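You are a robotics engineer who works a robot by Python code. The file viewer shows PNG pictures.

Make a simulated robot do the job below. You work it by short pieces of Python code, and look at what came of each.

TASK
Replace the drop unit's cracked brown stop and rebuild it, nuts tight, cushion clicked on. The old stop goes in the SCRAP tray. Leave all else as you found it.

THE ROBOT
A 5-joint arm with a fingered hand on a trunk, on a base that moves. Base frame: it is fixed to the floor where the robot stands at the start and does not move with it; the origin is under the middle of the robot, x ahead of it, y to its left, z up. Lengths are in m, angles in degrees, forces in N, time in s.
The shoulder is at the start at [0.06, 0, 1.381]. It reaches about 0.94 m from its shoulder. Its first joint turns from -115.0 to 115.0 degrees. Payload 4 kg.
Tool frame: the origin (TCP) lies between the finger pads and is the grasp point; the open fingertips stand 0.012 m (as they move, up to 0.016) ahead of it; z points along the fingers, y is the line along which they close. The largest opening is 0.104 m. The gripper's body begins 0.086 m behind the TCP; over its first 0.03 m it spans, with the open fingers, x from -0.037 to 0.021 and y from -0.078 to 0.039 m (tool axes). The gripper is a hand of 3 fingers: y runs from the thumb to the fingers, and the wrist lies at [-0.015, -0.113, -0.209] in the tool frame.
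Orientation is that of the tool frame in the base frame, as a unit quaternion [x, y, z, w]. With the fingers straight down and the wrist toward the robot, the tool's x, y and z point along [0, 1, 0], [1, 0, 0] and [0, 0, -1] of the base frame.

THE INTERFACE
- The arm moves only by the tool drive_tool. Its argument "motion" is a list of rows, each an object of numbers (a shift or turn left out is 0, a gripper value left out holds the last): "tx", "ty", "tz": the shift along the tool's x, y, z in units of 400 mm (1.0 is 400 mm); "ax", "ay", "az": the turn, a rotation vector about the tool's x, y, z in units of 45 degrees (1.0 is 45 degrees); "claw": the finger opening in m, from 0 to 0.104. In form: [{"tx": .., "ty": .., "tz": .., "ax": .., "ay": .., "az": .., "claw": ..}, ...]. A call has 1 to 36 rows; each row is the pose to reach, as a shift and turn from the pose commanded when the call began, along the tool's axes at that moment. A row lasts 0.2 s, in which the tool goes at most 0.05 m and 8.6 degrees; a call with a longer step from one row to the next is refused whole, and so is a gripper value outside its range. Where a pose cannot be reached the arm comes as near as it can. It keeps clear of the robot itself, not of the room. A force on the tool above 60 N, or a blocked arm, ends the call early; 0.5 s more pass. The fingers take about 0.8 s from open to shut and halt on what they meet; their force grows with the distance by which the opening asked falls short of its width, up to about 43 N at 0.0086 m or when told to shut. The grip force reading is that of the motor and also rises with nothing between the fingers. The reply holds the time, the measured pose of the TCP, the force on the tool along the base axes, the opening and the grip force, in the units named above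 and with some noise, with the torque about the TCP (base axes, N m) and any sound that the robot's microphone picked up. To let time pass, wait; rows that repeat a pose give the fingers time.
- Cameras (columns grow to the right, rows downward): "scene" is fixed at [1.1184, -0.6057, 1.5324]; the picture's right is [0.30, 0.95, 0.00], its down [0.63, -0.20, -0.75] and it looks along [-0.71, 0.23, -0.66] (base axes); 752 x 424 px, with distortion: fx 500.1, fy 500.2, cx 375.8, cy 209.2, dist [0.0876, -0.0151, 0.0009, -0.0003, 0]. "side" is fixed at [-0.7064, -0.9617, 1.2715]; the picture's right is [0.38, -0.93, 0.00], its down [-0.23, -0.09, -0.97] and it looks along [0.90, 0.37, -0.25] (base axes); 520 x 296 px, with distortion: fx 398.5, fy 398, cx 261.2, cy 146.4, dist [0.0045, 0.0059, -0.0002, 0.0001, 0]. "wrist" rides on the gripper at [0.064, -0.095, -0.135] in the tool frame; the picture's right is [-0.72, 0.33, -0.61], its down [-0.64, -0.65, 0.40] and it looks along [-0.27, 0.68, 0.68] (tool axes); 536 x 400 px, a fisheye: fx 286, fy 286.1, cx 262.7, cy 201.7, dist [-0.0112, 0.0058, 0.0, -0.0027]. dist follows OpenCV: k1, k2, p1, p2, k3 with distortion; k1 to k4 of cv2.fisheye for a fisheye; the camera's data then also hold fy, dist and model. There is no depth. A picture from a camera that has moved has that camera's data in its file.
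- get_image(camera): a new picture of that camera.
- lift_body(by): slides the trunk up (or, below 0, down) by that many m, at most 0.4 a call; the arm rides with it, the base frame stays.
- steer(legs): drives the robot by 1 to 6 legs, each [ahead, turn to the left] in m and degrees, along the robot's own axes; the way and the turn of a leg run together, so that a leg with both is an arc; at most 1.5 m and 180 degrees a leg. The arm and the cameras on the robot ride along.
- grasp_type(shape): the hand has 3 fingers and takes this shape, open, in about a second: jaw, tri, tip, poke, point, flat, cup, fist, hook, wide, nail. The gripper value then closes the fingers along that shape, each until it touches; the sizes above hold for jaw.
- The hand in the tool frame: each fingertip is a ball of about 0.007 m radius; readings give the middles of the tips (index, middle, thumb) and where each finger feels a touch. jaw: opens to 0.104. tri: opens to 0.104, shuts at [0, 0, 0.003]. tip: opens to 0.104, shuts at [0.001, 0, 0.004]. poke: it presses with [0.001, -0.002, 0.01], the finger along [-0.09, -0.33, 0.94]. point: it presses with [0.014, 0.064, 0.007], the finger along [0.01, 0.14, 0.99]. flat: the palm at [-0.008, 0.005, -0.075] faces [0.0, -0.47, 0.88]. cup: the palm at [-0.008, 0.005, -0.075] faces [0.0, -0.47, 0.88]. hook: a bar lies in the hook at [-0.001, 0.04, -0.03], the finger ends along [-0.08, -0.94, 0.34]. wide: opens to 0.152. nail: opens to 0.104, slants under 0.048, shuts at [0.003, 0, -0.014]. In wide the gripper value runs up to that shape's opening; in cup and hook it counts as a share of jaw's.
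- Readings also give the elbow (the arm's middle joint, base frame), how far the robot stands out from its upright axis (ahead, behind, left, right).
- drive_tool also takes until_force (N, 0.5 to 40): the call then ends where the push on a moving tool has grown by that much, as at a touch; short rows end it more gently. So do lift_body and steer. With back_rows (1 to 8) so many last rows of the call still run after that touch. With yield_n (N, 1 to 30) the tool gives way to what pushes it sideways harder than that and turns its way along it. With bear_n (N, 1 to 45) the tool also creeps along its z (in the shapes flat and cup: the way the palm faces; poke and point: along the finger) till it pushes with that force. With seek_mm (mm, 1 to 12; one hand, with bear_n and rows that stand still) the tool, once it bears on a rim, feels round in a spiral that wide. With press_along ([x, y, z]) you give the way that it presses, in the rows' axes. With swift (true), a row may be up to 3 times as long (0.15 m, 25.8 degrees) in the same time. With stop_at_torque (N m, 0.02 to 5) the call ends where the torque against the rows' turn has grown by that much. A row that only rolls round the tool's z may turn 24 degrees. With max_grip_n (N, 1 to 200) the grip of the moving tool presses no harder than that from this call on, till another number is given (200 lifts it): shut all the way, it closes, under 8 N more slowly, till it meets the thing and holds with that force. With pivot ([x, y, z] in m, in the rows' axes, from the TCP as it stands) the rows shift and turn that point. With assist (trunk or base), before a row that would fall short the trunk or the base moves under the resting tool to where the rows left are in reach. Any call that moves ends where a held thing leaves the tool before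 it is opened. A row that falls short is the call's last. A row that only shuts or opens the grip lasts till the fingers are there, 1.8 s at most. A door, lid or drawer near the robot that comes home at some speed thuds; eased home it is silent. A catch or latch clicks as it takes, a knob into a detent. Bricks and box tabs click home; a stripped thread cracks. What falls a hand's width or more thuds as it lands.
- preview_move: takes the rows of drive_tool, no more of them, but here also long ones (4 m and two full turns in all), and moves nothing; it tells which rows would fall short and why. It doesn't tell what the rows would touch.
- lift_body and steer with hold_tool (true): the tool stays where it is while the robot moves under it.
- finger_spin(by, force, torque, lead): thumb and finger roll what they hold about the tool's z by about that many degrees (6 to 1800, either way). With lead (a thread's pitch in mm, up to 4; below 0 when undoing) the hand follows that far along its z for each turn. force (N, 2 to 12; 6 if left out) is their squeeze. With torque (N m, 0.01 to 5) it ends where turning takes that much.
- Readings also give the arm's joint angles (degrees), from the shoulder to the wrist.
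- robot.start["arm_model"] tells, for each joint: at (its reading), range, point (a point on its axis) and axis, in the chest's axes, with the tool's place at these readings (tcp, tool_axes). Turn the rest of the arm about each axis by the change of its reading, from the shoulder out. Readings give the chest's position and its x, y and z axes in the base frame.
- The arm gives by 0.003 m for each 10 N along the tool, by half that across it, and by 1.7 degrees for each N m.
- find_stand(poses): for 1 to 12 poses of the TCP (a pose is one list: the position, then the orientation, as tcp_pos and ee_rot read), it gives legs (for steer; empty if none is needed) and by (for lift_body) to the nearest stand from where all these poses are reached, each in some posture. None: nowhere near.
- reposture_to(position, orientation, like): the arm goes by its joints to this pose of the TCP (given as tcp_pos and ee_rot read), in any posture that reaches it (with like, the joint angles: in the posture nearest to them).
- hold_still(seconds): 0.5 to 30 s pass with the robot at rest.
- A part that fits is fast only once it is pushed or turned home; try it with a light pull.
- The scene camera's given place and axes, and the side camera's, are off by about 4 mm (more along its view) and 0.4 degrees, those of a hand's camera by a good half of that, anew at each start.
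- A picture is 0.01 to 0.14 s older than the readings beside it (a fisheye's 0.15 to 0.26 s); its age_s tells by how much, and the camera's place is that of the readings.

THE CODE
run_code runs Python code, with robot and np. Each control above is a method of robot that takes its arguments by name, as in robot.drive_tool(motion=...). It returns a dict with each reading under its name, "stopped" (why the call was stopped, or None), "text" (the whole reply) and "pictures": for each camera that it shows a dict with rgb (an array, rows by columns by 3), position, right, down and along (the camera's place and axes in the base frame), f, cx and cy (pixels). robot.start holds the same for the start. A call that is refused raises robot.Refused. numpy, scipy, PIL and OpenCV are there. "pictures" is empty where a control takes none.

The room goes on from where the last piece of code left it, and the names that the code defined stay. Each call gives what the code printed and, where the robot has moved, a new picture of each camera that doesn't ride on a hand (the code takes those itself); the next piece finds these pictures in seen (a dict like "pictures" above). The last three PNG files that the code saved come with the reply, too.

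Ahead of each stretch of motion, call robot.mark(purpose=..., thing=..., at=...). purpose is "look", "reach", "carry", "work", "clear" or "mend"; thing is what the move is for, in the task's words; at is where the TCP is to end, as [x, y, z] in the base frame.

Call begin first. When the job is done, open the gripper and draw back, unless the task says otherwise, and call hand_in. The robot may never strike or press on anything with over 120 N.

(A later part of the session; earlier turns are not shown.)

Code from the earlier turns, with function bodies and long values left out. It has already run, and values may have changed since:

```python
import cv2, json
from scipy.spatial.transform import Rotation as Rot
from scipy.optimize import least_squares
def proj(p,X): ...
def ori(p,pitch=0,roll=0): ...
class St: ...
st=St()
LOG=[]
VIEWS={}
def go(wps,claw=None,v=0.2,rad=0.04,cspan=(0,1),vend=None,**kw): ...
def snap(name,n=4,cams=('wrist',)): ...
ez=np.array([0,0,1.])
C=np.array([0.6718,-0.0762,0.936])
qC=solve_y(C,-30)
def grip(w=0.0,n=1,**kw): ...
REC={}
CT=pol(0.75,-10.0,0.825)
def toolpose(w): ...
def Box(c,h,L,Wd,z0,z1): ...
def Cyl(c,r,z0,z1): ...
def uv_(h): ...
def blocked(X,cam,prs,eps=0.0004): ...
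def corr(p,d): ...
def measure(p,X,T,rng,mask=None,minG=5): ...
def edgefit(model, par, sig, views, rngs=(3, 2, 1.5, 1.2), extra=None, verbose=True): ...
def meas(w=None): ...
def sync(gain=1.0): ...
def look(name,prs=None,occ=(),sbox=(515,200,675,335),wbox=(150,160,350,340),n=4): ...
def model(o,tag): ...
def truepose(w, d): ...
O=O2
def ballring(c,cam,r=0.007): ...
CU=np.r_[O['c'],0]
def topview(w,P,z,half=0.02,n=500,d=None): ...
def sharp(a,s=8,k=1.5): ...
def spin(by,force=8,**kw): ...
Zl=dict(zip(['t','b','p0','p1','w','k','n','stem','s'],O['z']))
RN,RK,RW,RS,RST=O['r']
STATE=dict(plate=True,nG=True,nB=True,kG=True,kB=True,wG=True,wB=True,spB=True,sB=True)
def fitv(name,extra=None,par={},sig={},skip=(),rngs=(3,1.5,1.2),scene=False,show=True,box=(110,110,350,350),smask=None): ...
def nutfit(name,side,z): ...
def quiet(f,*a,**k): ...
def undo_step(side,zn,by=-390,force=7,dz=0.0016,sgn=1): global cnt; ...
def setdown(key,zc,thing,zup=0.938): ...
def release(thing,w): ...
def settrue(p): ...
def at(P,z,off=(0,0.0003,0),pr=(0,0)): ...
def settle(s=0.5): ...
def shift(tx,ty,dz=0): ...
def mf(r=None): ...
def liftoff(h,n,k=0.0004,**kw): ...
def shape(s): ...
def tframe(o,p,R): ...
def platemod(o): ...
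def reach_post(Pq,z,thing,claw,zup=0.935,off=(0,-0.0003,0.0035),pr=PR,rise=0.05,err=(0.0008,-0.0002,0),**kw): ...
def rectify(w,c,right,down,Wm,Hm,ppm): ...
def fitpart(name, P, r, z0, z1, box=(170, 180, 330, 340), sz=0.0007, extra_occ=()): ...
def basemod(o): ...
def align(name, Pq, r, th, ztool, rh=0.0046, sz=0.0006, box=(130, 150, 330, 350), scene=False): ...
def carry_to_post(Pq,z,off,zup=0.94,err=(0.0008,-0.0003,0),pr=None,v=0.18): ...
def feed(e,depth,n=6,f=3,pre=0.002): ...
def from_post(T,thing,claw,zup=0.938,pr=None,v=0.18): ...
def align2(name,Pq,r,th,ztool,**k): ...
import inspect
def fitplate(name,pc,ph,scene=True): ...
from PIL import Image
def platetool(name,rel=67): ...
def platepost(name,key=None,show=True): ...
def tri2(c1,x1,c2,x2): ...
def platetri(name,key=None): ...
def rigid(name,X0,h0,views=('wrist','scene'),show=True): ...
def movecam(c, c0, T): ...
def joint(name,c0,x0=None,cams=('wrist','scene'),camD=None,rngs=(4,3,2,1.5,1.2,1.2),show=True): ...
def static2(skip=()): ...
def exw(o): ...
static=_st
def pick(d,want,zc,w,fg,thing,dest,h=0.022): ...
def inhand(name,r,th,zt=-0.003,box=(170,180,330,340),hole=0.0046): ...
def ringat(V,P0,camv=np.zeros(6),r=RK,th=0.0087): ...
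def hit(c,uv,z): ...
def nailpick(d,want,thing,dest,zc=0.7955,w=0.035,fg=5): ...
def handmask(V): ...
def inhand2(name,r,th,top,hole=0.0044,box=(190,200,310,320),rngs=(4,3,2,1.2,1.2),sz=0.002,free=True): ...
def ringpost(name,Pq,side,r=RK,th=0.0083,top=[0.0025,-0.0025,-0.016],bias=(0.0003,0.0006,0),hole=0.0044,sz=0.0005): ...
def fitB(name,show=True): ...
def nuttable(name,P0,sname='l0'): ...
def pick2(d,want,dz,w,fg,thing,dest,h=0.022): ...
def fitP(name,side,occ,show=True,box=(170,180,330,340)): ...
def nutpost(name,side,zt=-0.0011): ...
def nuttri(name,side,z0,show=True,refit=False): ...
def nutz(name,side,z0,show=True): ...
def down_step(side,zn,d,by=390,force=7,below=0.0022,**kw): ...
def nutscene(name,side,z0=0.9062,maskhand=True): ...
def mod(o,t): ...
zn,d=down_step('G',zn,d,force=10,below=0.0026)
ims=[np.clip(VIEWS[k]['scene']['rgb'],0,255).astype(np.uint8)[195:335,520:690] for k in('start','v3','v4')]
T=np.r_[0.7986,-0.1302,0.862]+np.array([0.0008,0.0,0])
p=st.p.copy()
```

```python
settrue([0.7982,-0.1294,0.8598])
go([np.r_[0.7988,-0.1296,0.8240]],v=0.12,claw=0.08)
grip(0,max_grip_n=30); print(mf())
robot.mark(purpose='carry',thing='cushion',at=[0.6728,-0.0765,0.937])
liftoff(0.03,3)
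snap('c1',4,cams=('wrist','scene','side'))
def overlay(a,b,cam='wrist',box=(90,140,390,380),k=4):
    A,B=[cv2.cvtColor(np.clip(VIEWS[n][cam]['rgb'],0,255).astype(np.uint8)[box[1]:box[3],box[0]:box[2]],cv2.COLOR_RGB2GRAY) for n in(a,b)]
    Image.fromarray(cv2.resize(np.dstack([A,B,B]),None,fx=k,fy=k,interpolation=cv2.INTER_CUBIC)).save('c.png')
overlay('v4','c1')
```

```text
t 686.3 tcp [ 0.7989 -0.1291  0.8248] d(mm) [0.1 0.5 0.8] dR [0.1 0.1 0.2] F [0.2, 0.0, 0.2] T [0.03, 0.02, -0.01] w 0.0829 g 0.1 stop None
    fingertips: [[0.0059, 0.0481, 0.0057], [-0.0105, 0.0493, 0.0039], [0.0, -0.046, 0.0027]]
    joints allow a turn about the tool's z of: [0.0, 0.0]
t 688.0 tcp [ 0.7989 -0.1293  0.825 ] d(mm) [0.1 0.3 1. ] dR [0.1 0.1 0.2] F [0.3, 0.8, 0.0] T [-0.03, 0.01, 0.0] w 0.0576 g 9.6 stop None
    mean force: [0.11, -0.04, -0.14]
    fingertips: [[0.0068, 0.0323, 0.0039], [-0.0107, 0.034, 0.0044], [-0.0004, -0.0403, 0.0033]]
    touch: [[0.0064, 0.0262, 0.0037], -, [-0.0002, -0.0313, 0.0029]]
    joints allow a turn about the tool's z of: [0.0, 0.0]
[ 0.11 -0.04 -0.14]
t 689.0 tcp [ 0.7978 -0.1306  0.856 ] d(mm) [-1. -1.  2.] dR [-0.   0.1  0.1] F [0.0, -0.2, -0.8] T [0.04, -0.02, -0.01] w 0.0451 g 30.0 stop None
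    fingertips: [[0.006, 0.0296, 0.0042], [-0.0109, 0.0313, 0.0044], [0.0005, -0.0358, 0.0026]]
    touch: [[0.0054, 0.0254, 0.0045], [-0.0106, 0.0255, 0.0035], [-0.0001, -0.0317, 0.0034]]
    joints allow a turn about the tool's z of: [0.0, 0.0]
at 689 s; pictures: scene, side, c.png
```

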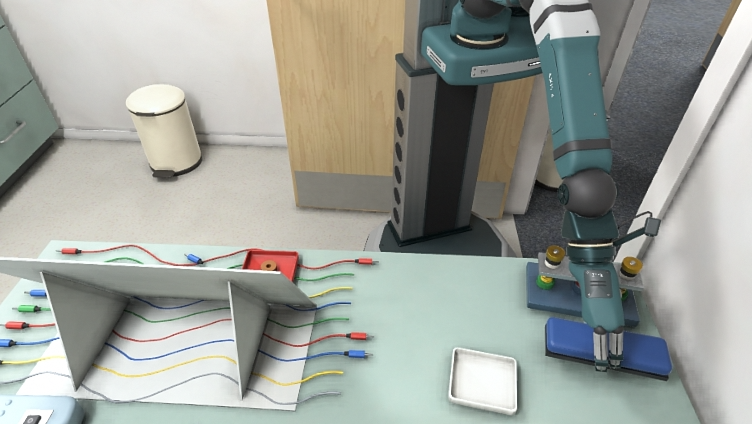

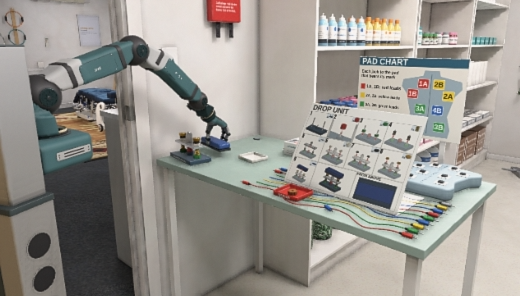

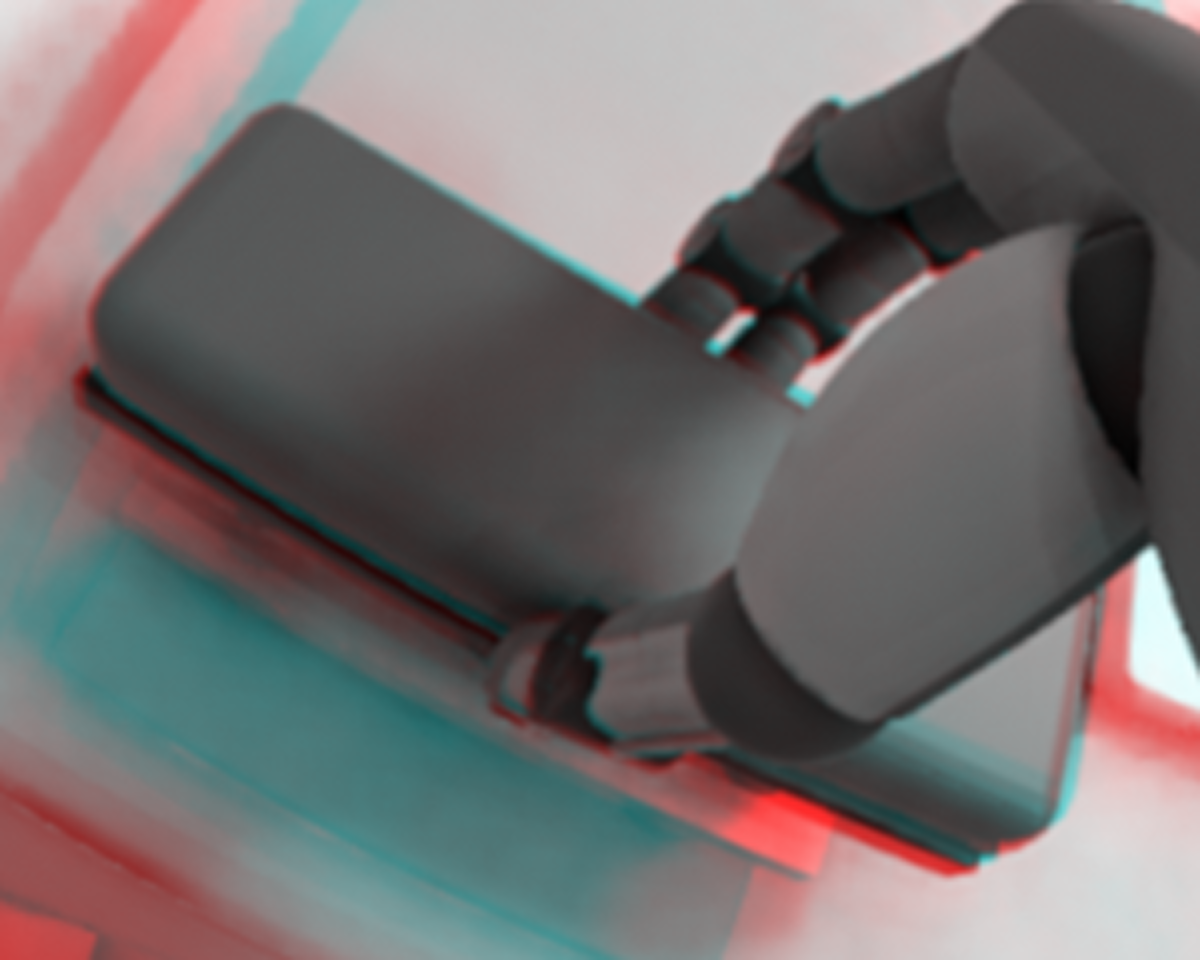

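```python
def cush_pts(S,camb):
    # edge samples of the cushion in its own frame (origin: middle of underside); camb = camera in that frame
    L,Wd,bt,a,b,z0,z1,rho=S; X=[];T=[]; E=np.eye(3)
    def add(x,t): X.append(x); T.append(t)
    for s in(-1,1):
        for z in(0,bt):
            for t in np.linspace(-.48,.48,30): add([t*L,s*Wd/2,z],E[0])
            for t in np.linspace(-.42,.42,10): add([s*L/2,t*Wd,z],E[1])
        for s2 in(-1,1):
            for f in(.3,.5,.7): add([s*L/2,s2*Wd/2,f*bt],E[2])
    nb=len(X); c=np.array([0,0,(z0+z1)/2]); h=np.array([a/2-rho,b/2-rho,(z1-z0)/2-rho]); okp=[]
    for ax,n in((0,30),(1,10),(2,3)):
        i,j=[k for k in range(3) if k!=ax]
        for si in(-1,1):
            for sj in(-1,1):
                for t in np.linspace(-.95,.95,n):
                    x=c+E[ax]*t*h[ax]+E[i]*si*h[i]+E[j]*sj*h[j]; d=x-camb; d=d-E[ax]*d[ax]; dn=np.linalg.norm(d); m=np.cross(E[ax],d/dn); m*=np.sign(m[i]*si+m[j]*sj)
                    m=m-d/dn*rho/dn; add(x+rho*m,E[ax]); okp.append(m[i]*si>0 and m[j]*sj>0)
    X=np.array(X,float); T=np.array(T); prs=[Box([0,0],0,L,Wd,0,bt),Box([0,0],0,a-0.6*rho,b-0.6*rho,z0,z1-0.3*rho)]
    ok=np.r_[np.ones(nb,bool),okp]; ok[:nb]&=~blocked(X[:nb],camb,prs); ok[nb:]&=~blocked(X[nb:],camb,prs[:1])
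    return X,T,ok
def scenemask(V):
    m=np.zeros((424,752),np.uint8)
    if V['r']['shape']!='jaw' or V['r']['gripper_width']>0.09: return m
    p,R=toolpose(V['wrist']); cs=corr(V['scene'],O['camS']); U=proj(cs,np.array([p+R.apply([x,y,z]) for x in(-0.022,0.018) for y,z in((0.04,0.012),(0.06,-0.04),(-0.045,0.01),(0,-0.12))]))
    cv2.fillConvexPoly(m,cv2.convexHull(U.astype(np.int32)),1); return cv2.dilate(m,np.ones((3,3),np.uint8))
def jawmask(V):
    m=handmask(V).copy(); w=V['wrist']; p,R=toolpose(w); U=proj(corr(w,O['camW']),p+R.apply(np.array(V['r']['fingertips']))).astype(int)
    cv2.circle(m,tuple(map(int,U[2]+[2,0])),22,1,-1); cv2.fillPoly(m,[np.array([(225,290),(275,275),(300,330),(250,336)],np.int32)],1); return m
def handfit(name,cpose=None):
    V=VIEWS[name]; w=V['wrist']; p,R=toolpose(w); p0,o0=static()
    c=p+[-0.001,0.001,0]; occ=o0+[Box(c,60.2,0.175,0.068,p[2]-0.026,p[2]+0.012)]
    if p[0]>0.72: return np.zeros(6)
    base=[q for q in p0 if not(q[0]=='b' and q[-1]>0.86) and not (q[0]=='c' and abs(q[2]-RST)<1e-6)]
    def mod(o,t): return base+[Box(o['pc'],o['ph'],*O['plate'],Zl['p0'],Zl['p1']),Cyl(o['pc'],RST,Zl['p1'],Zl['stem'])],occ
    o=edgefit(mod,dict(pc=np.array([0.6712,-0.0745]),ph=60.3,camW=O['camW'],camS=O['camS'],camv=np.zeros(6)),dict(pc=.0007,ph=.4,camv=np.r_[[.001]*3,[.002]*3]),[(w,['camW','camv'],jawmask(V),'w'),(V['scene'],['camS'],scenemask(V),'s')],rngs=(3,1.5,1.2),verbose=False)
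    V['hf']=o; return o['camv']
def cushfit(names,P0,S,freeS=False,rngs=(4,3,2,1.3,1.2),show=None):
    # P0: list of [x,y,z,heading]; returns poses (6) per view
    n=len(names); sgP=np.r_[[.003]*3,[.03]*3]; sgS=np.array([.002,.002,.001,.003,.003,.003,.003,.002])*(1 if freeS else 1e-6); x=np.zeros(6*n+8); cams=[]
    for k in names:
        V=VIEWS[k]; L=[(corr(V['scene'],O['camS']),scenemask(V))]
        if k!='start': L.append((corr(V['wrist'],O['camW']+handfit(k)),jawmask(V)))
        cams.append(L)
    def pose(x,i):
        y=x[6*i:6*i+6]*sgP; return np.array(P0[i][:3])+y[:3],Rot.from_rotvec(y[3:])*Rot.from_euler('z',P0[i][3],degrees=True)
    def pts(x,i,c):
        t,R=pose(x,i); X,T,ok=cush_pts(S+x[-8:]*sgS,R.inv().apply(c['position']-t)); return t+R.apply(X),R.apply(T),ok
    for rng in rngs:
        ms=[]
        for i in range(n):
            for c,mk in cams[i]:
                X,T,ok=pts(x,i,c); U,N,o2,g=measure(c,X,T,rng if 'wrist' in str(c.get('model','')) or c['rgb'].shape[1]<600 else min(rng,2),mk); ok&=o2; ms.append((i,c,ok,U[ok],N[ok],np.minimum(1,g[ok]/15)))
        def res(x,split=False):
            R=[]
            for i,c,ok,U,N,wt in ms:
                e=((proj(c,pts(x,i,c)[0][ok])-U)*N).sum(1); R.append(e if split else wt*np.sign(e)*np.sqrt(np.log1p((e/.4)**2))*.6)
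            return R if split else np.concatenate(R+[x])
        sol=least_squares(res,x,max_nfev=6); x=sol.x
    print([(len(e),round(float(np.median(abs(e))),2)) for e in res(x,True)]); out={}
    for i,k in enumerate(names):
        t,R=pose(x,i); u=R.apply([1,0,0]); nz=R.apply(ez); out[k]=(t,R)
        print(k,t.round(4),'head %.2f'%np.degrees(np.arctan2(u[1],u[0])),'tilt(u,v)',np.degrees([nz@uv_(60.2)[0],nz@uv_(60.2)[1]]).round(2),'plate',None if 'hf' not in VIEWS[k] else (VIEWS[k]['hf']['pc'].round(4),np.round(VIEWS[k]['hf']['ph'],2)))
    if show:
        i=names.index(show)
        for (c,mk),fn,box in zip(cams[i],('b.png','a.png'),((520,195,700,330) if P0[i][0]<0.72 else (520,280,700,415),(90,140,390,380))):
            X,T,ok=pts(x,i,c); k=1100/(box[2]-box[0]); im=cv2.resize(np.clip(c['rgb'],0,255).astype(np.uint8)[box[1]:box[3],box[0]:box[2]],None,fx=k,fy=k,interpolation=cv2.INTER_CUBIC)
            for u in proj(c,X[ok]):
                if mk[int(np.clip(u[1],0,mk.shape[0]-1)),int(np.clip(u[0],0,mk.shape[1]-1))]==0: cv2.circle(im,(int((u[0]+.5-box[0])*k),int((u[1]+.5-box[1])*k)),1,(255,0,255),-1)
            Image.fromarray(im).save(fn)
    return out,S+x[-8:]*sgS
import time; t0=time.time()
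S0=np.array([0.1669,0.0553,0.0084,0.168,0.06,0.0075,0.031,0.008])
out,S1=cushfit(['v3'],[[0.6713,-0.0749,0.914,60.2]],S0,True,show='v3'); print(S1,time.time()-t0)
```

```text
[(124, 0.18), (95, 0.07)]
v3 [ 0.6711 -0.075   0.9132] head 60.18 tilt(u,v) [ 0.12 -0.42] plate (array([ 0.6711, -0.0748]), np.float64(60.29))
[0.1661 0.0544 0.0084 0.1707 0.057  0.009  0.0337 0.0085] 17.16823720932007
at 689 s; pictures: b.png, a.png
```

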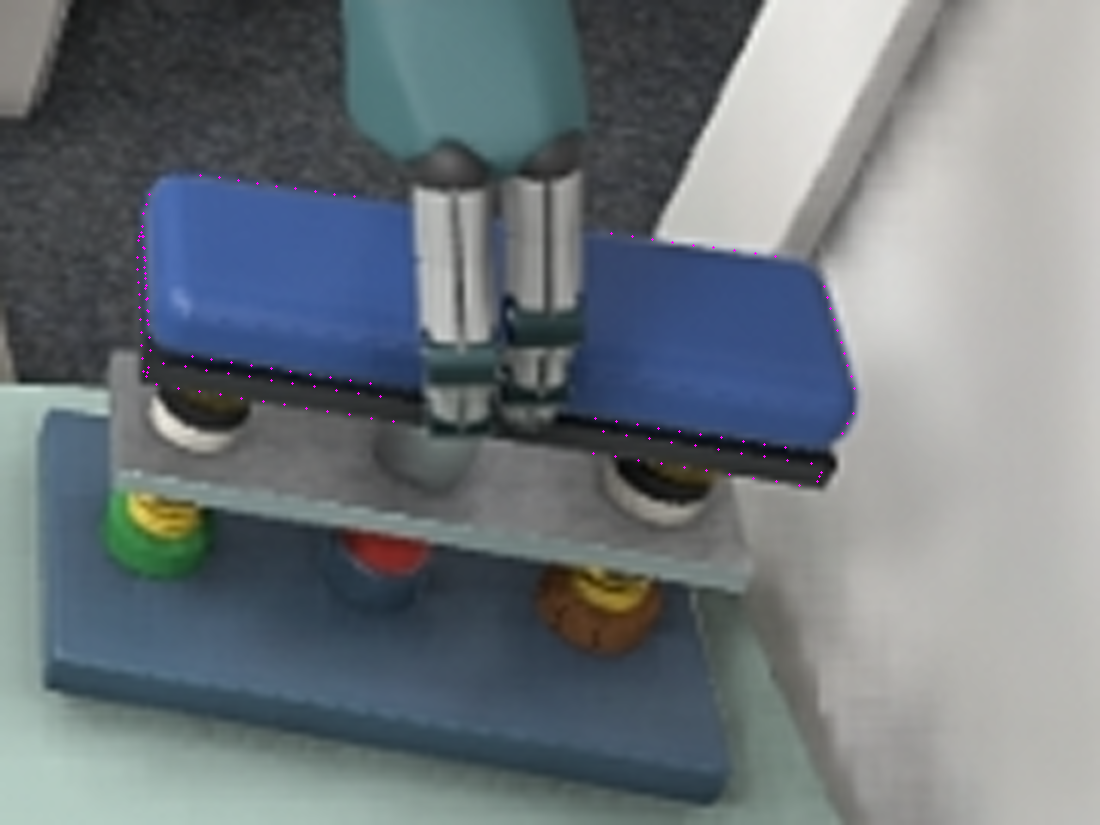

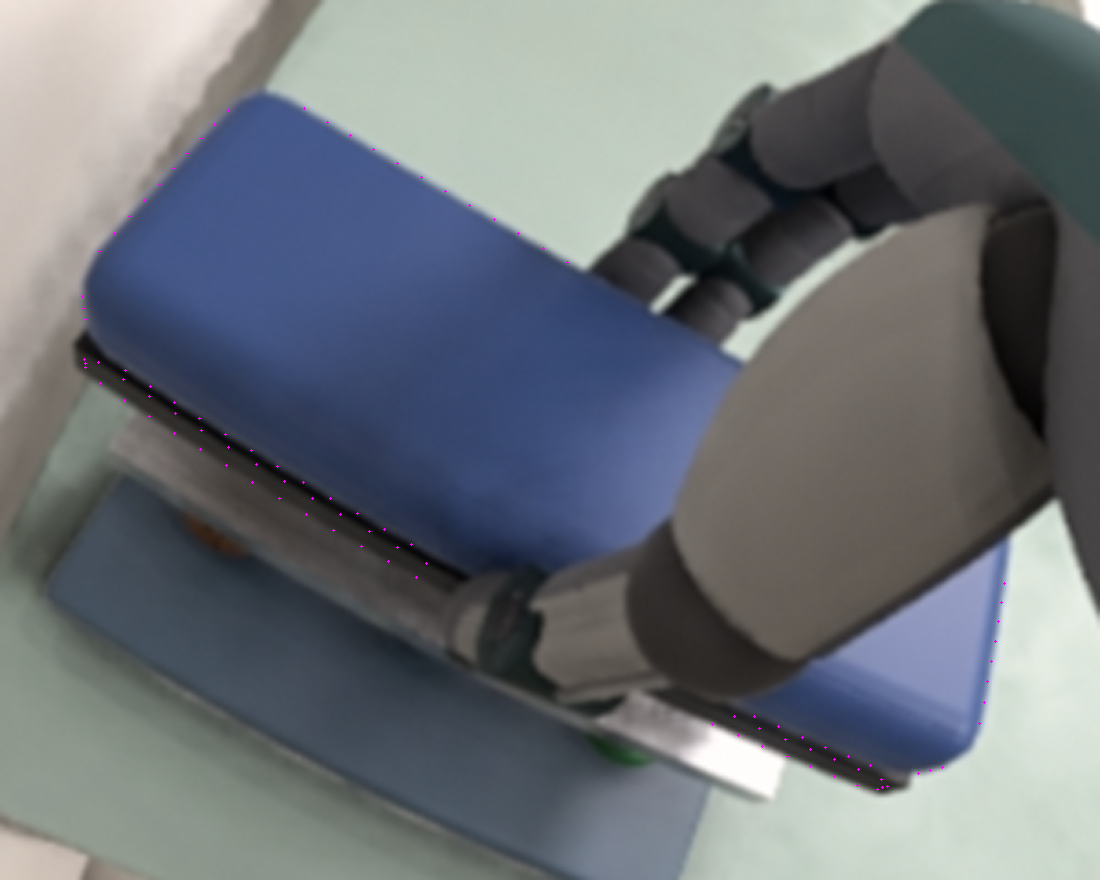

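```python
REF=out['v3']
out2,_=cushfit(['v4','c1'],[[0.670,-0.0745,0.929,60.2],[0.795,-0.129,0.832,58.2]],S1,False,show='c1')
def intool(k,pose):
    V=VIEWS[k]; p,R=truepose(V['wrist'],V['hf']['camv'] if 'hf' in V else np.zeros(6)); t,Rc=pose; return R.inv().apply(t-p),R.inv()*Rc
IT={k:intool(k,v) for k,v in {**out,**out2}.items()}
for k,(t,R) in IT.items(): print(k,(t*1000).round(2),np.degrees((R*IT['v3'][1].inv()).as_rotvec()).round(2))
def solve_cush(it,target,head=60.45,tv=-0.42,tu=0.12):
    u,v=uv_(60.2)
    def f(x):
        R=ori(x[:3],x[3],x[4]); t=x[:3]+R.apply(it[0]); Rc=R*it[1]; a=Rc.apply([1,0,0]); n=Rc.apply(ez)
        return np.r_[(t-target)*1000*5,np.degrees(np.arctan2(a[1],a[0]))-head,np.degrees(n@u)-tu,np.degrees(n@v)-tv]
    s=least_squares(f,np.r_[C,qC],x_scale=[.001]*3+[1,1]); print('resid head,tu,tv',s.fun[3:].round(2)); return s.x
print(solve_cush(IT['v3'],REF[0],60.18)); qT=solve_cush(IT['c1'],REF[0]+[0.0003,0.0006,0]); print(qT)
```

```text
[(127, 0.18), (93, 0.09), (134, 0.18), (41, 0.09)]
v4 [ 0.6704 -0.075   0.9272] head 60.22 tilt(u,v) [ 0.49 -0.88] plate (array([ 0.6714, -0.0749]), np.float64(60.28))
c1 [ 0.7954 -0.1275  0.8317] head 58.01 tilt(u,v) [-1.76  0.17] plate None
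v3 [-6.7  -2.79 22.84] [0. 0. 0.]
v4 [-7.94 -2.52 22.86] [-0.3  -0.33 -0.24]
c1 [-6.58 -3.2  23.83] [ 0.67  2.09 -0.06]
resid head,tu,tv [-0.01  0.02 -0.01]
[ 0.6735 -0.0763  0.937  -2.9327 25.6907]
resid head,tu,tv [ 1.03 -1.27  0.49]
[ 0.6741 -0.0759  0.9379 -2.8103 24.4302]
at 689 s; pictures: b.png, a.png
```

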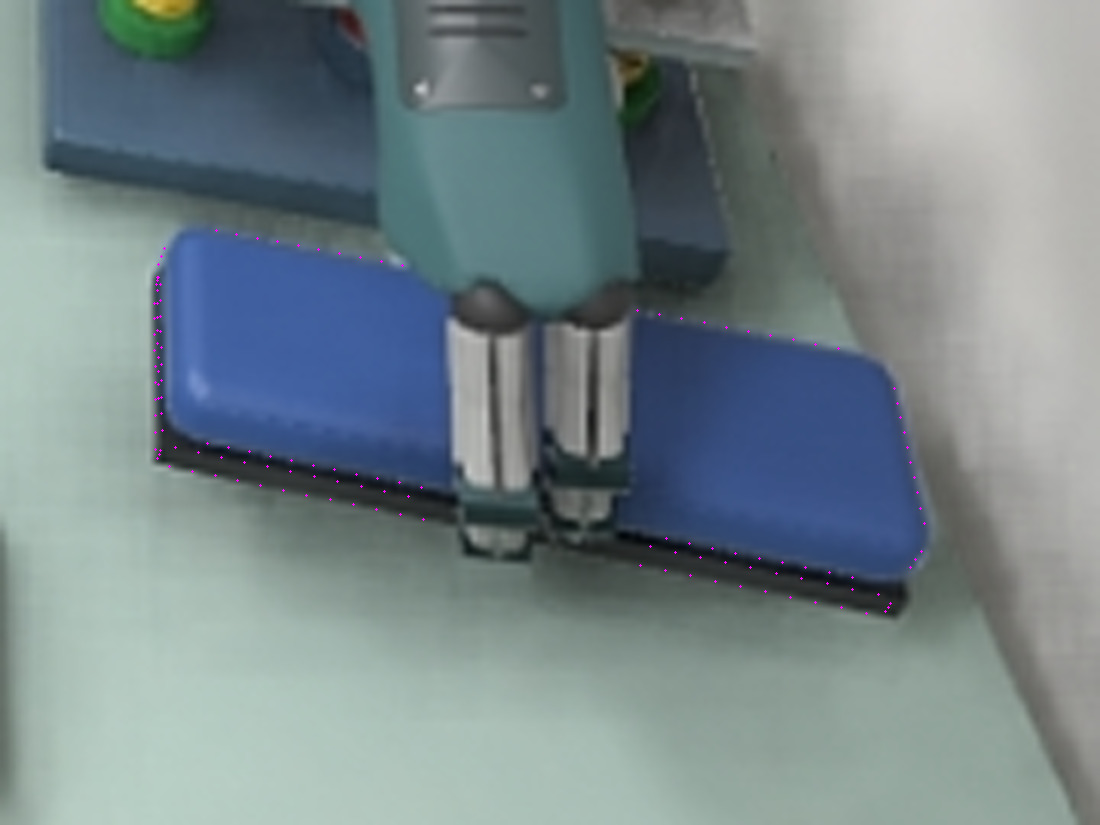

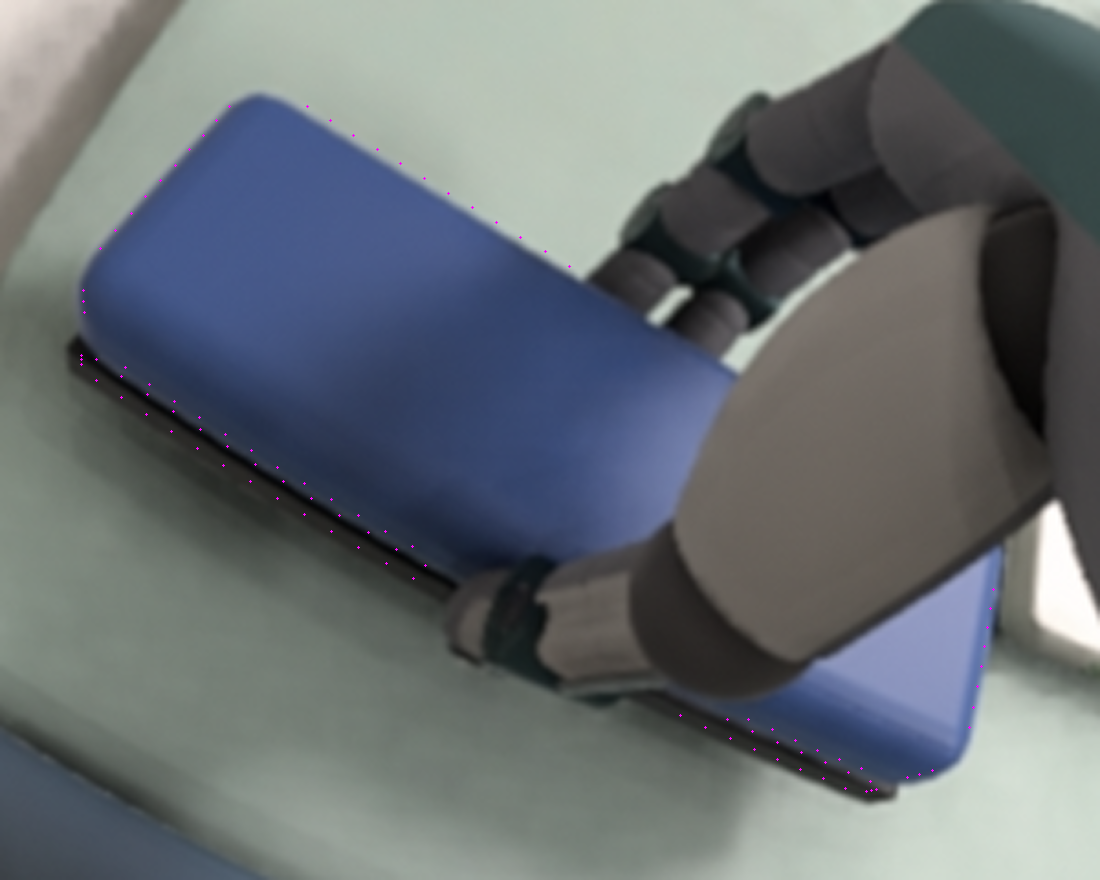

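```python
prT=np.array([-2.85,25.0]); T=np.r_[0.6745,-0.0760,0.953]
go([(np.r_[0.792,-0.127,0.968],prT),(np.r_[T[:2],0.968],prT),(T,prT)],rad=[0.055,0.013],v=0.17)
settle(); snap('c2',4,cams=('wrist','scene','side'))
o2,_=cushfit(['c2'],[[0.6713,-0.0745,0.928,60.6]],S1,False,show='c2',rngs=(5,4,3,2,1.3,1.2))
IT['c2']=intool('c2',o2['c2']); t,R=IT['c2']; print((t*1000).round(2),np.degrees((R*IT['v3'][1].inv()).as_rotvec()).round(2))
```

```text
t 690.2 tcp [ 0.7959 -0.13    0.8998] d(mm) [121.4 -54.  -53.2] dR [ 0.3  0.1 -2.8] F [0.3, 0.1, 0.7] T [0.0, -0.05, -0.02] w 0.0106 g 0.1 stop stopped in row 4: the held thing left the tool; the commanded pose is now the measured one
    fingertips: [[0.0057, 0.0123, 0.0045], [-0.0106, 0.013, 0.004], [0.0001, -0.0135, 0.0025]]
    joints allow a turn about the tool's z of: [0.0, 0.0]
    stopped in row 4: the held thing left the tool; the commanded pose is now the measured one
t 690.8 tcp [ 0.7959 -0.1299  0.8994] d(mm) [121.4 -53.9  -0.4] dR [ 0.3  0.1 -2.8] F [0.0, 0.5, -0.9] T [0.0, 0.0, -0.01] w 0.0 g 26.9 stop None
    mean force: [-0.05, -0.07, -0.06]
    fingertips: [[0.0056, 0.0056, 0.0036], [-0.0111, 0.0056, 0.0039], [0.0, -0.0057, 0.0028]]
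[(74, 0.6), (2, 0.36)]
c2 [ 0.6708 -0.0743  0.9275] head 61.05 tilt(u,v) [-0.67 -0.22] plate None
[ -11.21 -135.74  -33.43] [ 1.    1.15 -3.05]
at 691 s; pictures: scene, side, b.png, a.png
```

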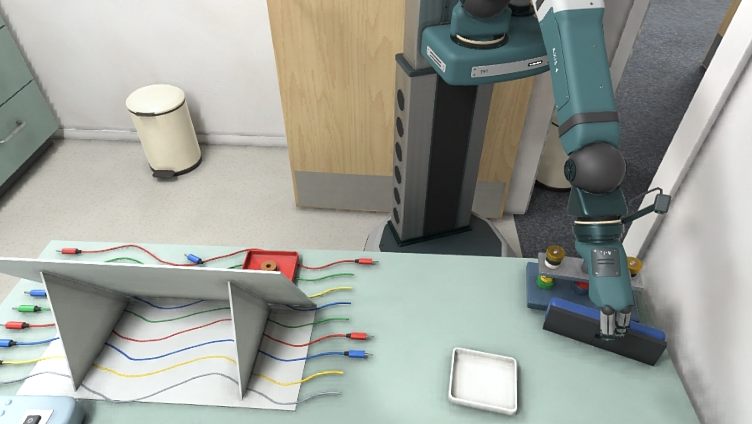

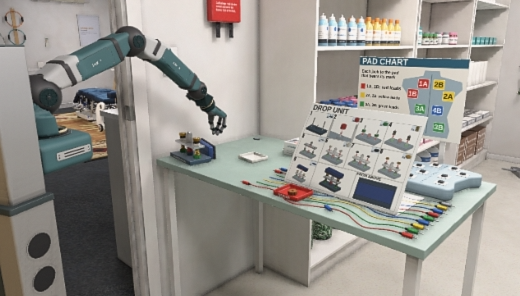

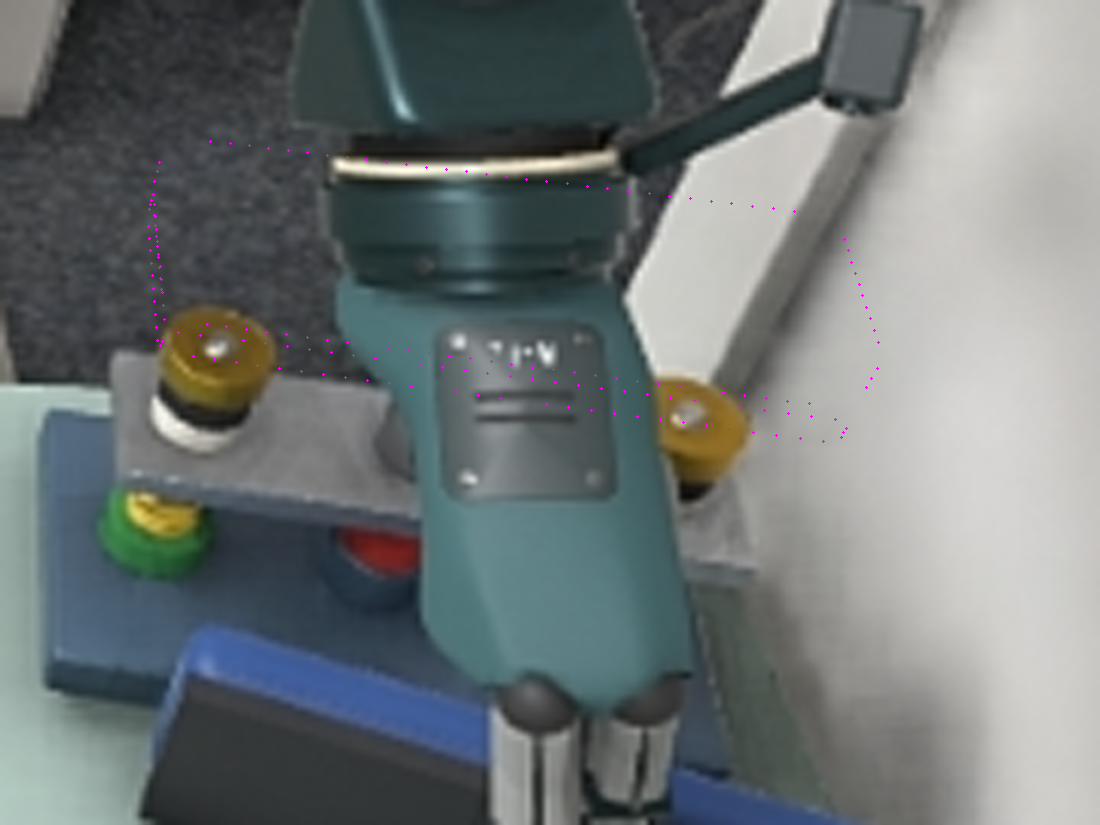

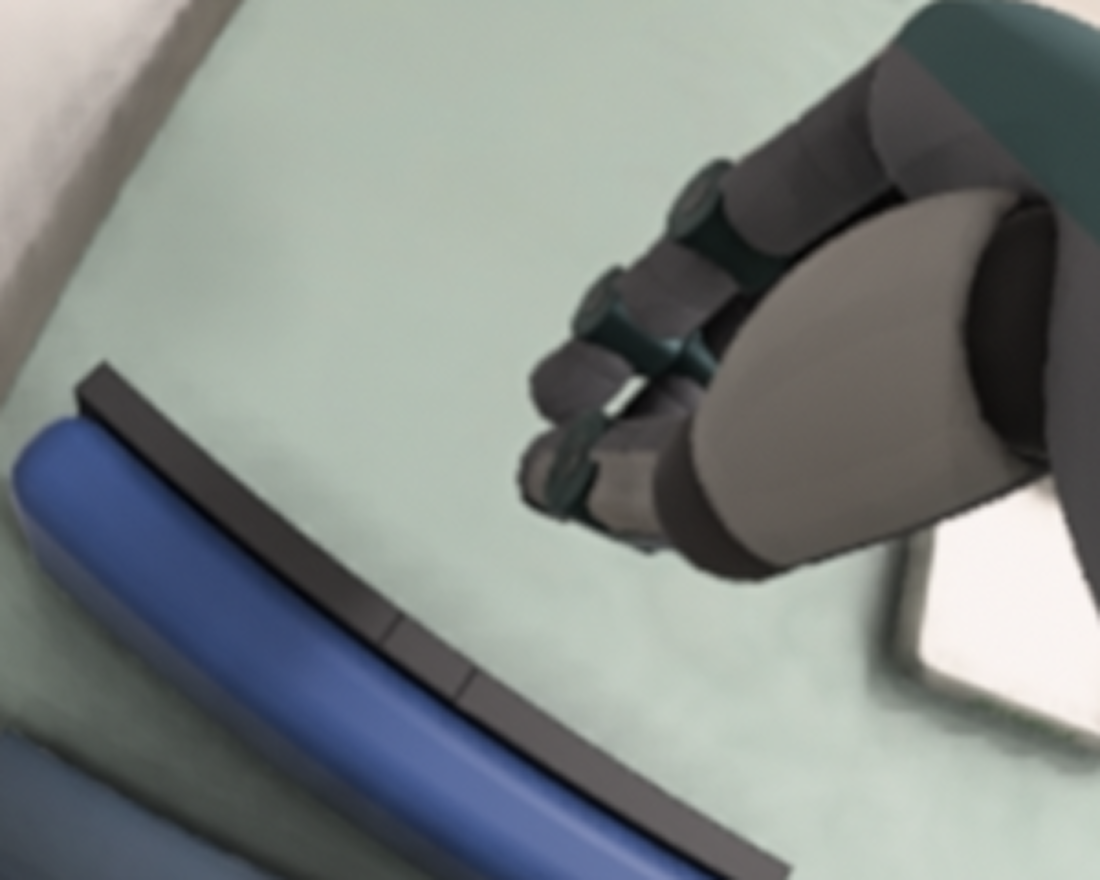

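```python
settrue([0.7959,-0.1300,0.8996]); print(st.pr, st.r['ee_rot'], st.R.as_quat().round(3)); print(LOG[-2]['text'].split('chest axes')[-1])
V=VIEWS['c2']
Image.fromarray(cv2.resize(np.clip(V['wrist']['rgb'],0,255).astype(np.uint8),None,fx=2.4,fy=2.4,interpolation=cv2.INTER_CUBIC)).save('a.png')
Image.fromarray(cv2.resize(np.clip(V['scene']['rgb'],0,255).astype(np.uint8)[240:390,510:700],None,fx=6.5,fy=6.5,interpolation=cv2.INTER_CUBIC)).save('b.png')
Image.fromarray(cv2.resize(np.clip(V['side']['rgb'],0,255).astype(np.uint8)[105:180,160:275],None,fx=10,fy=10,interpolation=cv2.INTER_CUBIC)).save('c.png')
```

```text
[-2.85 25.  ] [0.867, 0.478, 0.121, -0.068] [ 0.866  0.481  0.12  -0.066]
: [[1.0, 0.0, 0.0003], [0.0, 1.0, -0.0001], [-0.0003, 0.0001, 1.0]]
stopped in row 4: the held thing left the tool; the commanded pose is now the measured one
at 691 s; pictures: a.png, b.png, c.png
```

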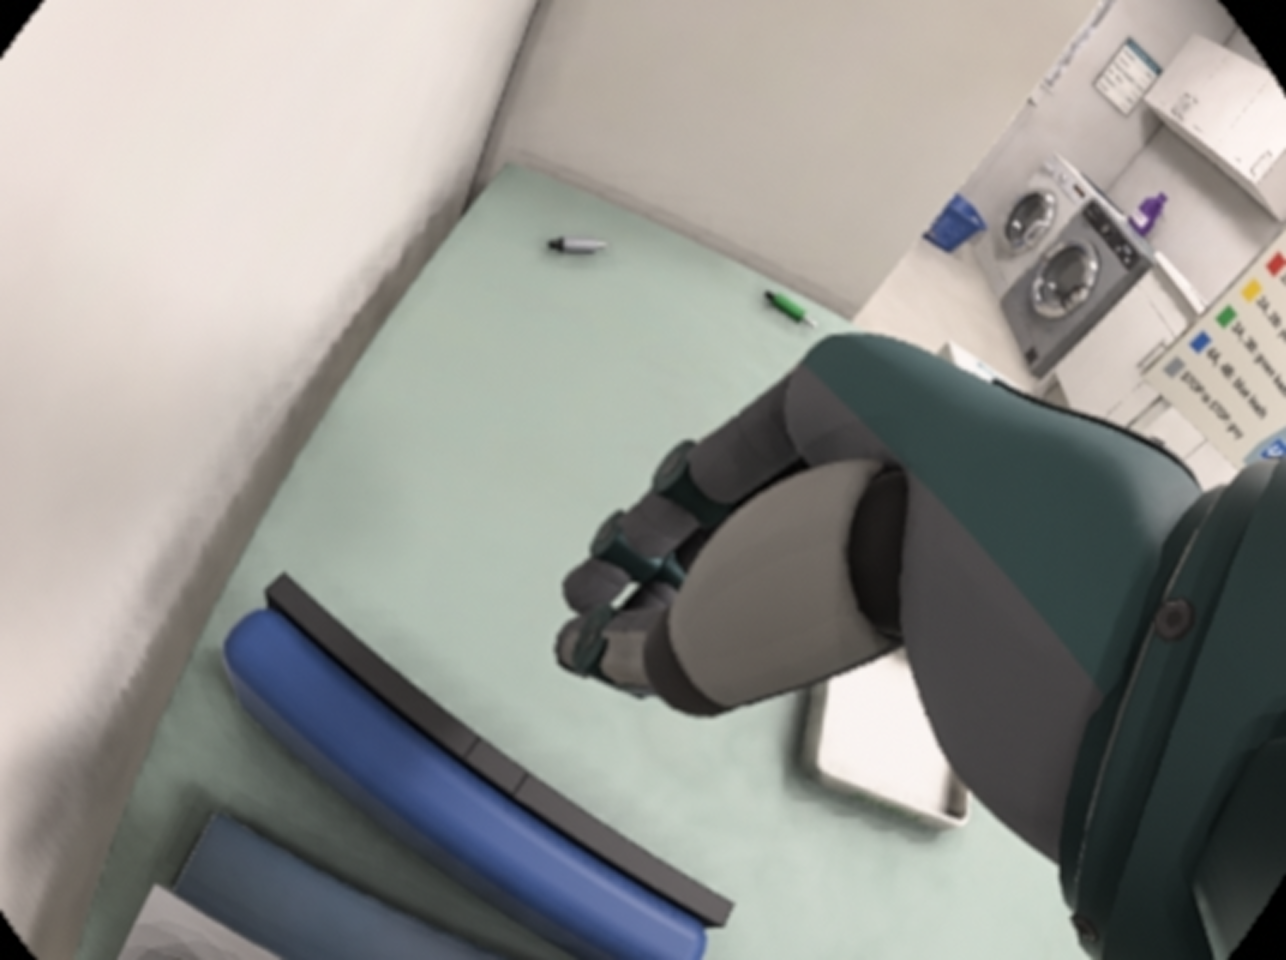

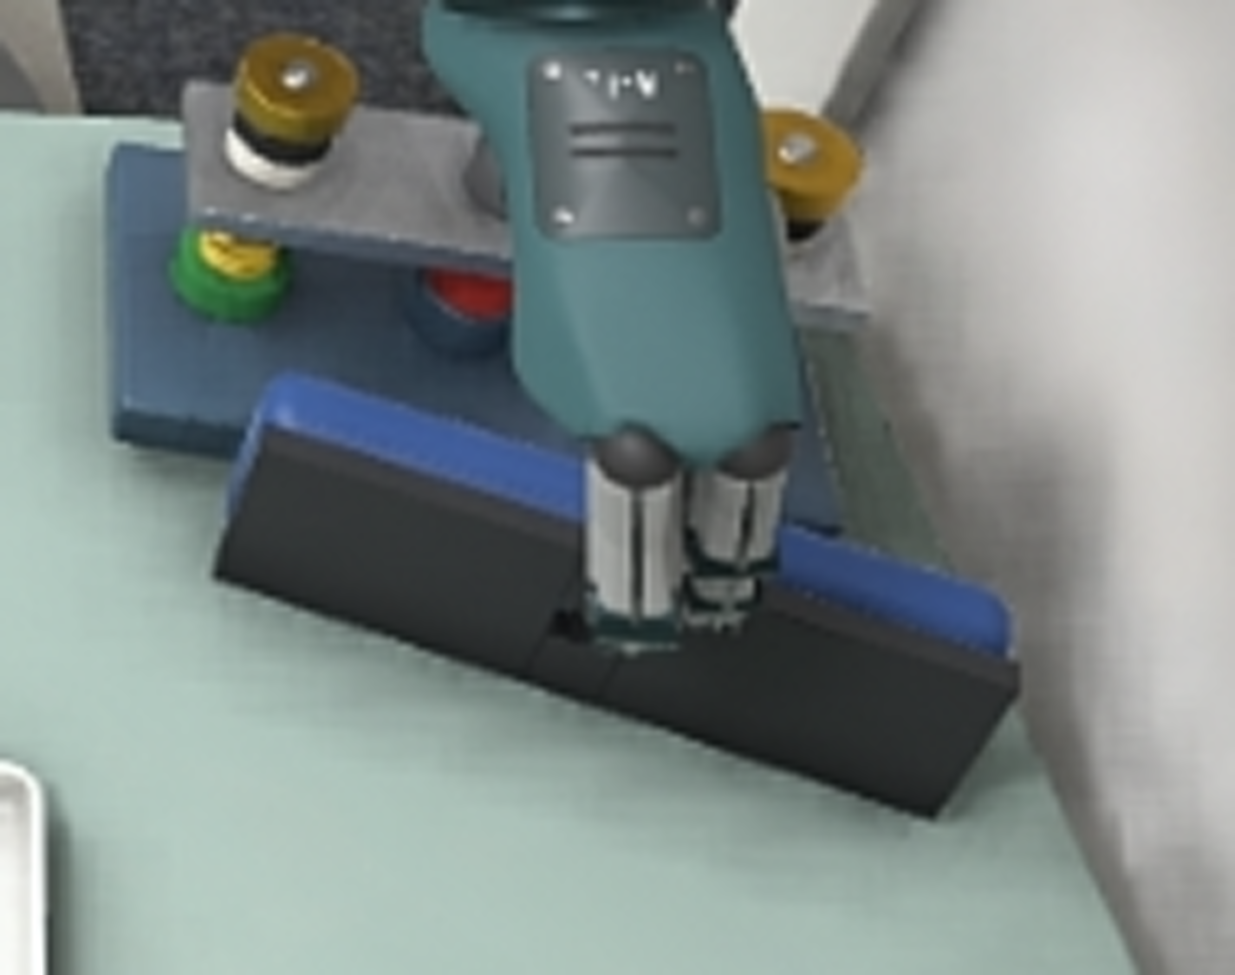

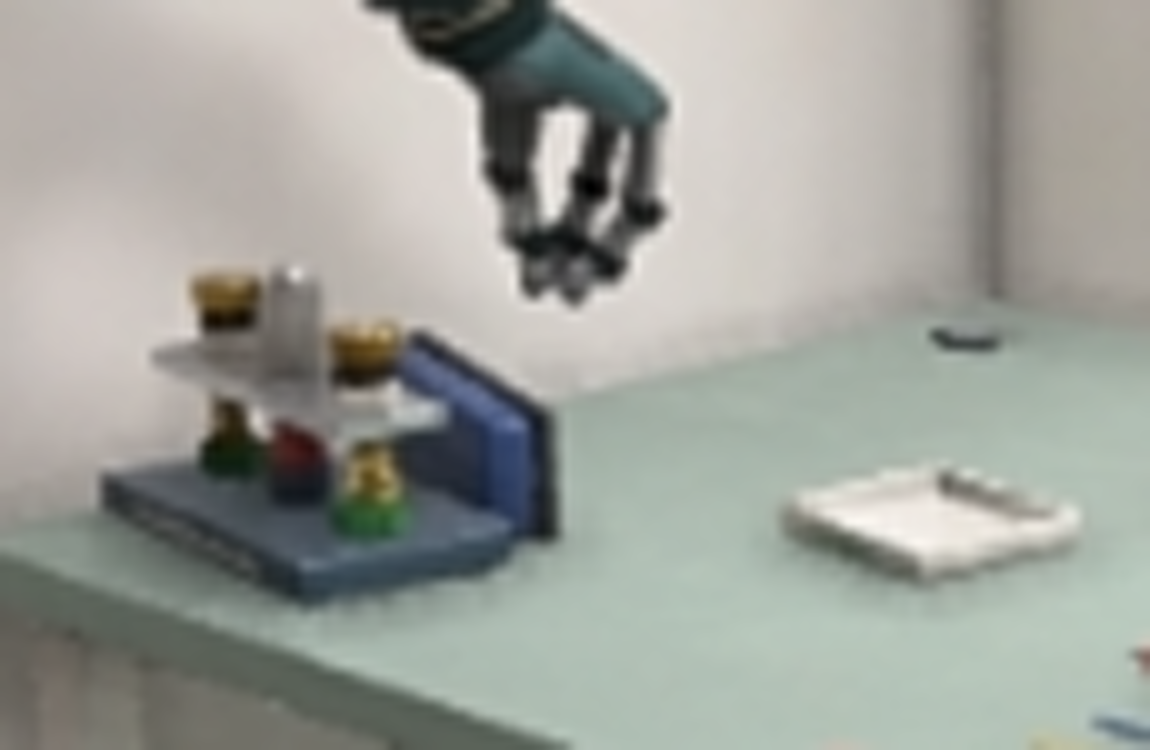

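```python
src=inspect.getsource(cushfit).replace("Rot.from_rotvec(y[3:])*Rot.from_euler('z',P0[i][3],degrees=True)","Rot.from_rotvec(y[3:])*Rot.from_euler('z',P0[i][3],degrees=True)*Rot.from_euler('x',P0[i][4] if len(P0[i])>4 else 0,degrees=True)").replace("(520,280,700,415),(90,140,390,380)","(520,280,700,415),(70,140,390,400)")
exec(src)
s=corr(VIEWS['c2']['scene'],O['camS'])
bl=hit(s,np.array([542.6,328.3]),0.801); br=hit(s,np.array([653.8,365.7]),0.801); print(bl,br,np.linalg.norm(br-bl))
h0=np.degrees(np.arctan2(*(br-bl)[::-1])); c0=(bl+br)/2; print(h0,c0)
o2,_=cushfit(['c2'],[[c0[0],c0[1],0.801+0.0275,h0,-90]],S1,False,show='c2',rngs=(6,4,3,2,1.3))
tC,RC=o2['c2']; print(RC.as_matrix().round(3))
print('gap to base (m): ',[round(float((tC+RC.apply([x,0,0.0337])-CU)@np.array([0.868,-0.497,0])-0.0483),4) for x in(-0.083,0,0.083)])
# table edge / wall on the left
for uv in([640,300],[667,352],[690,398]): print(hit(s,np.array(uv,float),0.801))
```

```text
[ 0.714  -0.1715] [ 0.8253 -0.0427] 0.170194811728019
49.15858739340524 [ 0.7696 -0.1071]
[(103, 0.2), (47, 0.05)]
c2 [ 0.7711 -0.1069  0.8291] head 48.95 tilt(u,v) [ 11.18 -56.18] plate None
[[ 0.657  0.022 -0.754]
 [ 0.754 -0.013  0.657]
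 [ 0.005 -1.    -0.025]]
gap to base (m):  [0.0049, 0.0211, 0.0374]
[0.7106 0.0269]
[ 0.8107 -0.005 ]
[ 0.8843 -0.0301]
at 691 s; pictures: b.png, a.png
```

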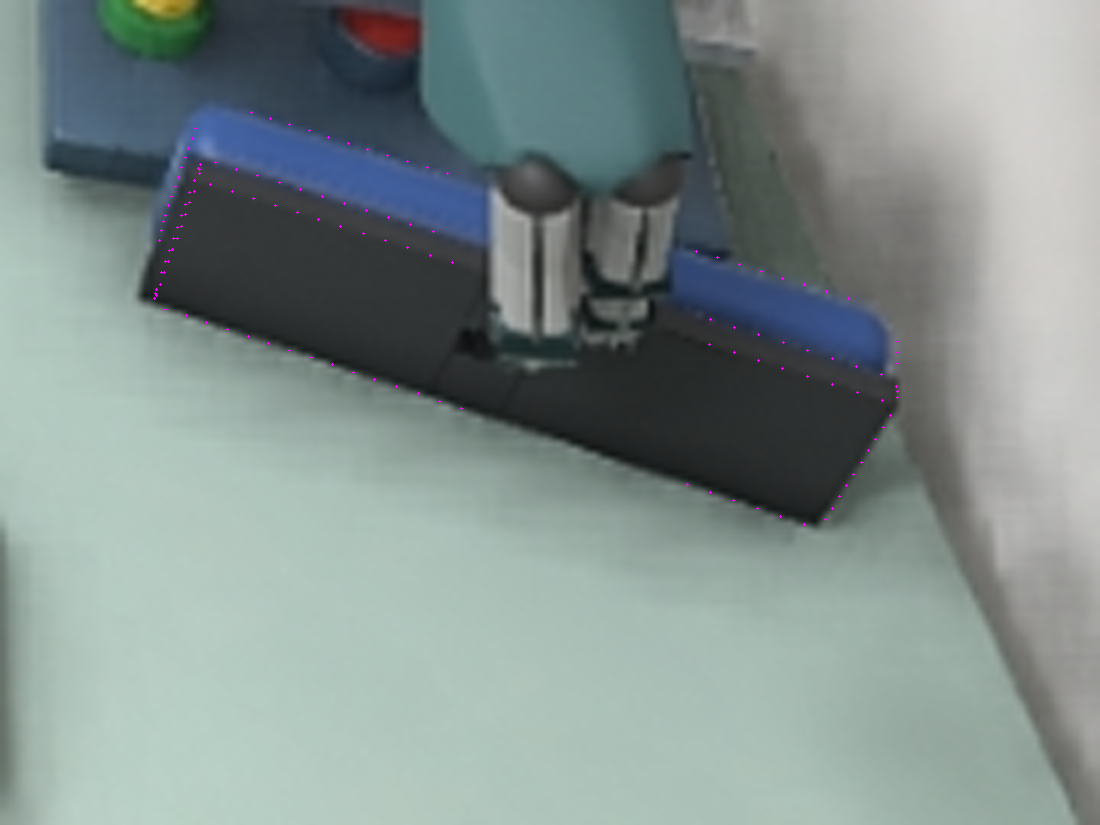

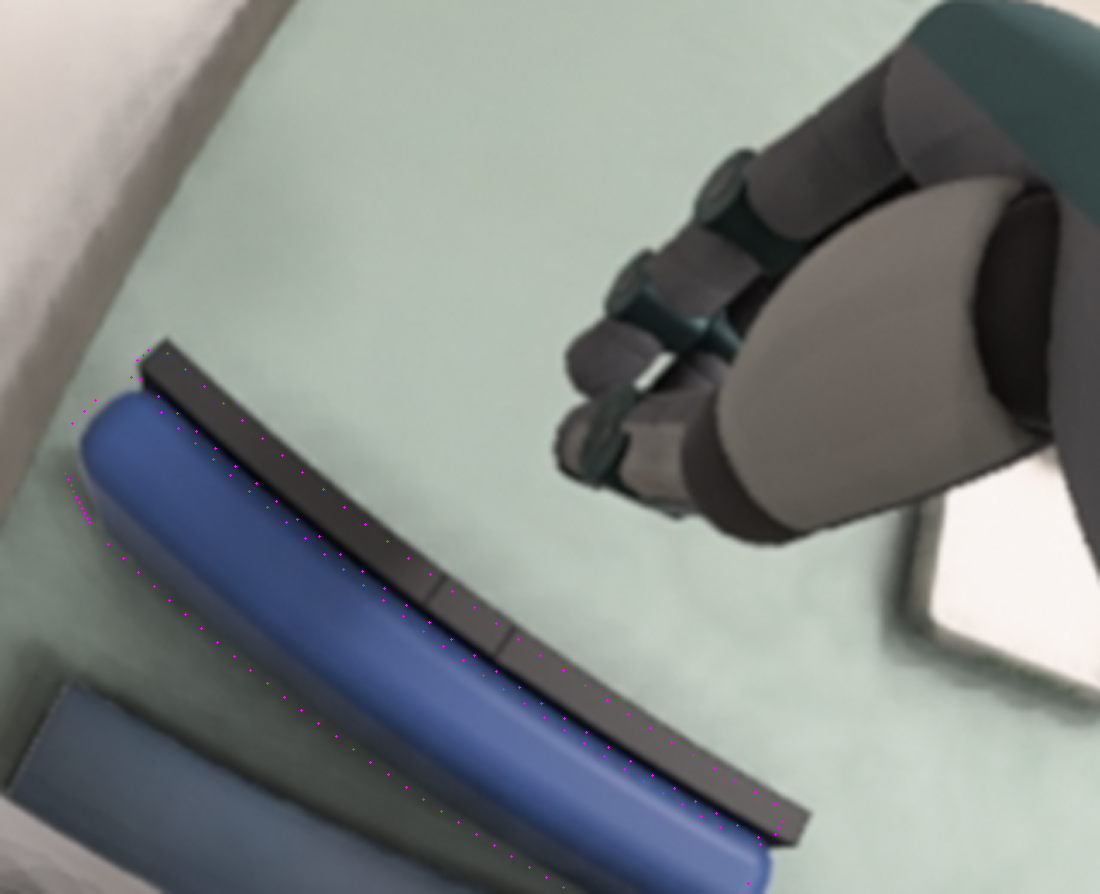

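```python
o3,S2=cushfit(['v3','v4','c2'],[[0.6711,-0.075,0.9132,60.2],[0.6704,-0.075,0.9272,60.2],[0.7702,-0.1075,0.829,49.0,-90]],np.array([0.170,0.0555,0.008,0.170,0.056,0.008,0.032,0.008]),True,show='c2',rngs=(4,3,2,1.3))
print(S2)
for uv in([518,357],[517,412],[451,349]): print('tray',hit(s,np.array(uv,float),0.815))
```

```text
[(128, 0.19), (101, 0.16), (131, 0.2), (101, 0.14), (130, 0.18), (118, 0.08)]
v3 [ 0.6712 -0.075   0.9135] head 60.19 tilt(u,v) [ 0.18 -0.32] plate (array([ 0.6711, -0.0748]), np.float64(60.29))
v4 [ 0.6705 -0.0749  0.9276] head 60.19 tilt(u,v) [ 0.58 -0.63] plate (array([ 0.6714, -0.0749]), np.float64(60.28))
c2 [ 0.7704 -0.11    0.8307] head 48.97 tilt(u,v) [ 11.16 -56.19] plate None
[0.1698 0.055  0.0087 0.1715 0.0578 0.0089 0.0335 0.0094]
tray [ 0.7579 -0.2472]
tray [ 0.8369 -0.2952]
tray [ 0.7132 -0.3437]
at 691 s; pictures: b.png, a.png
```

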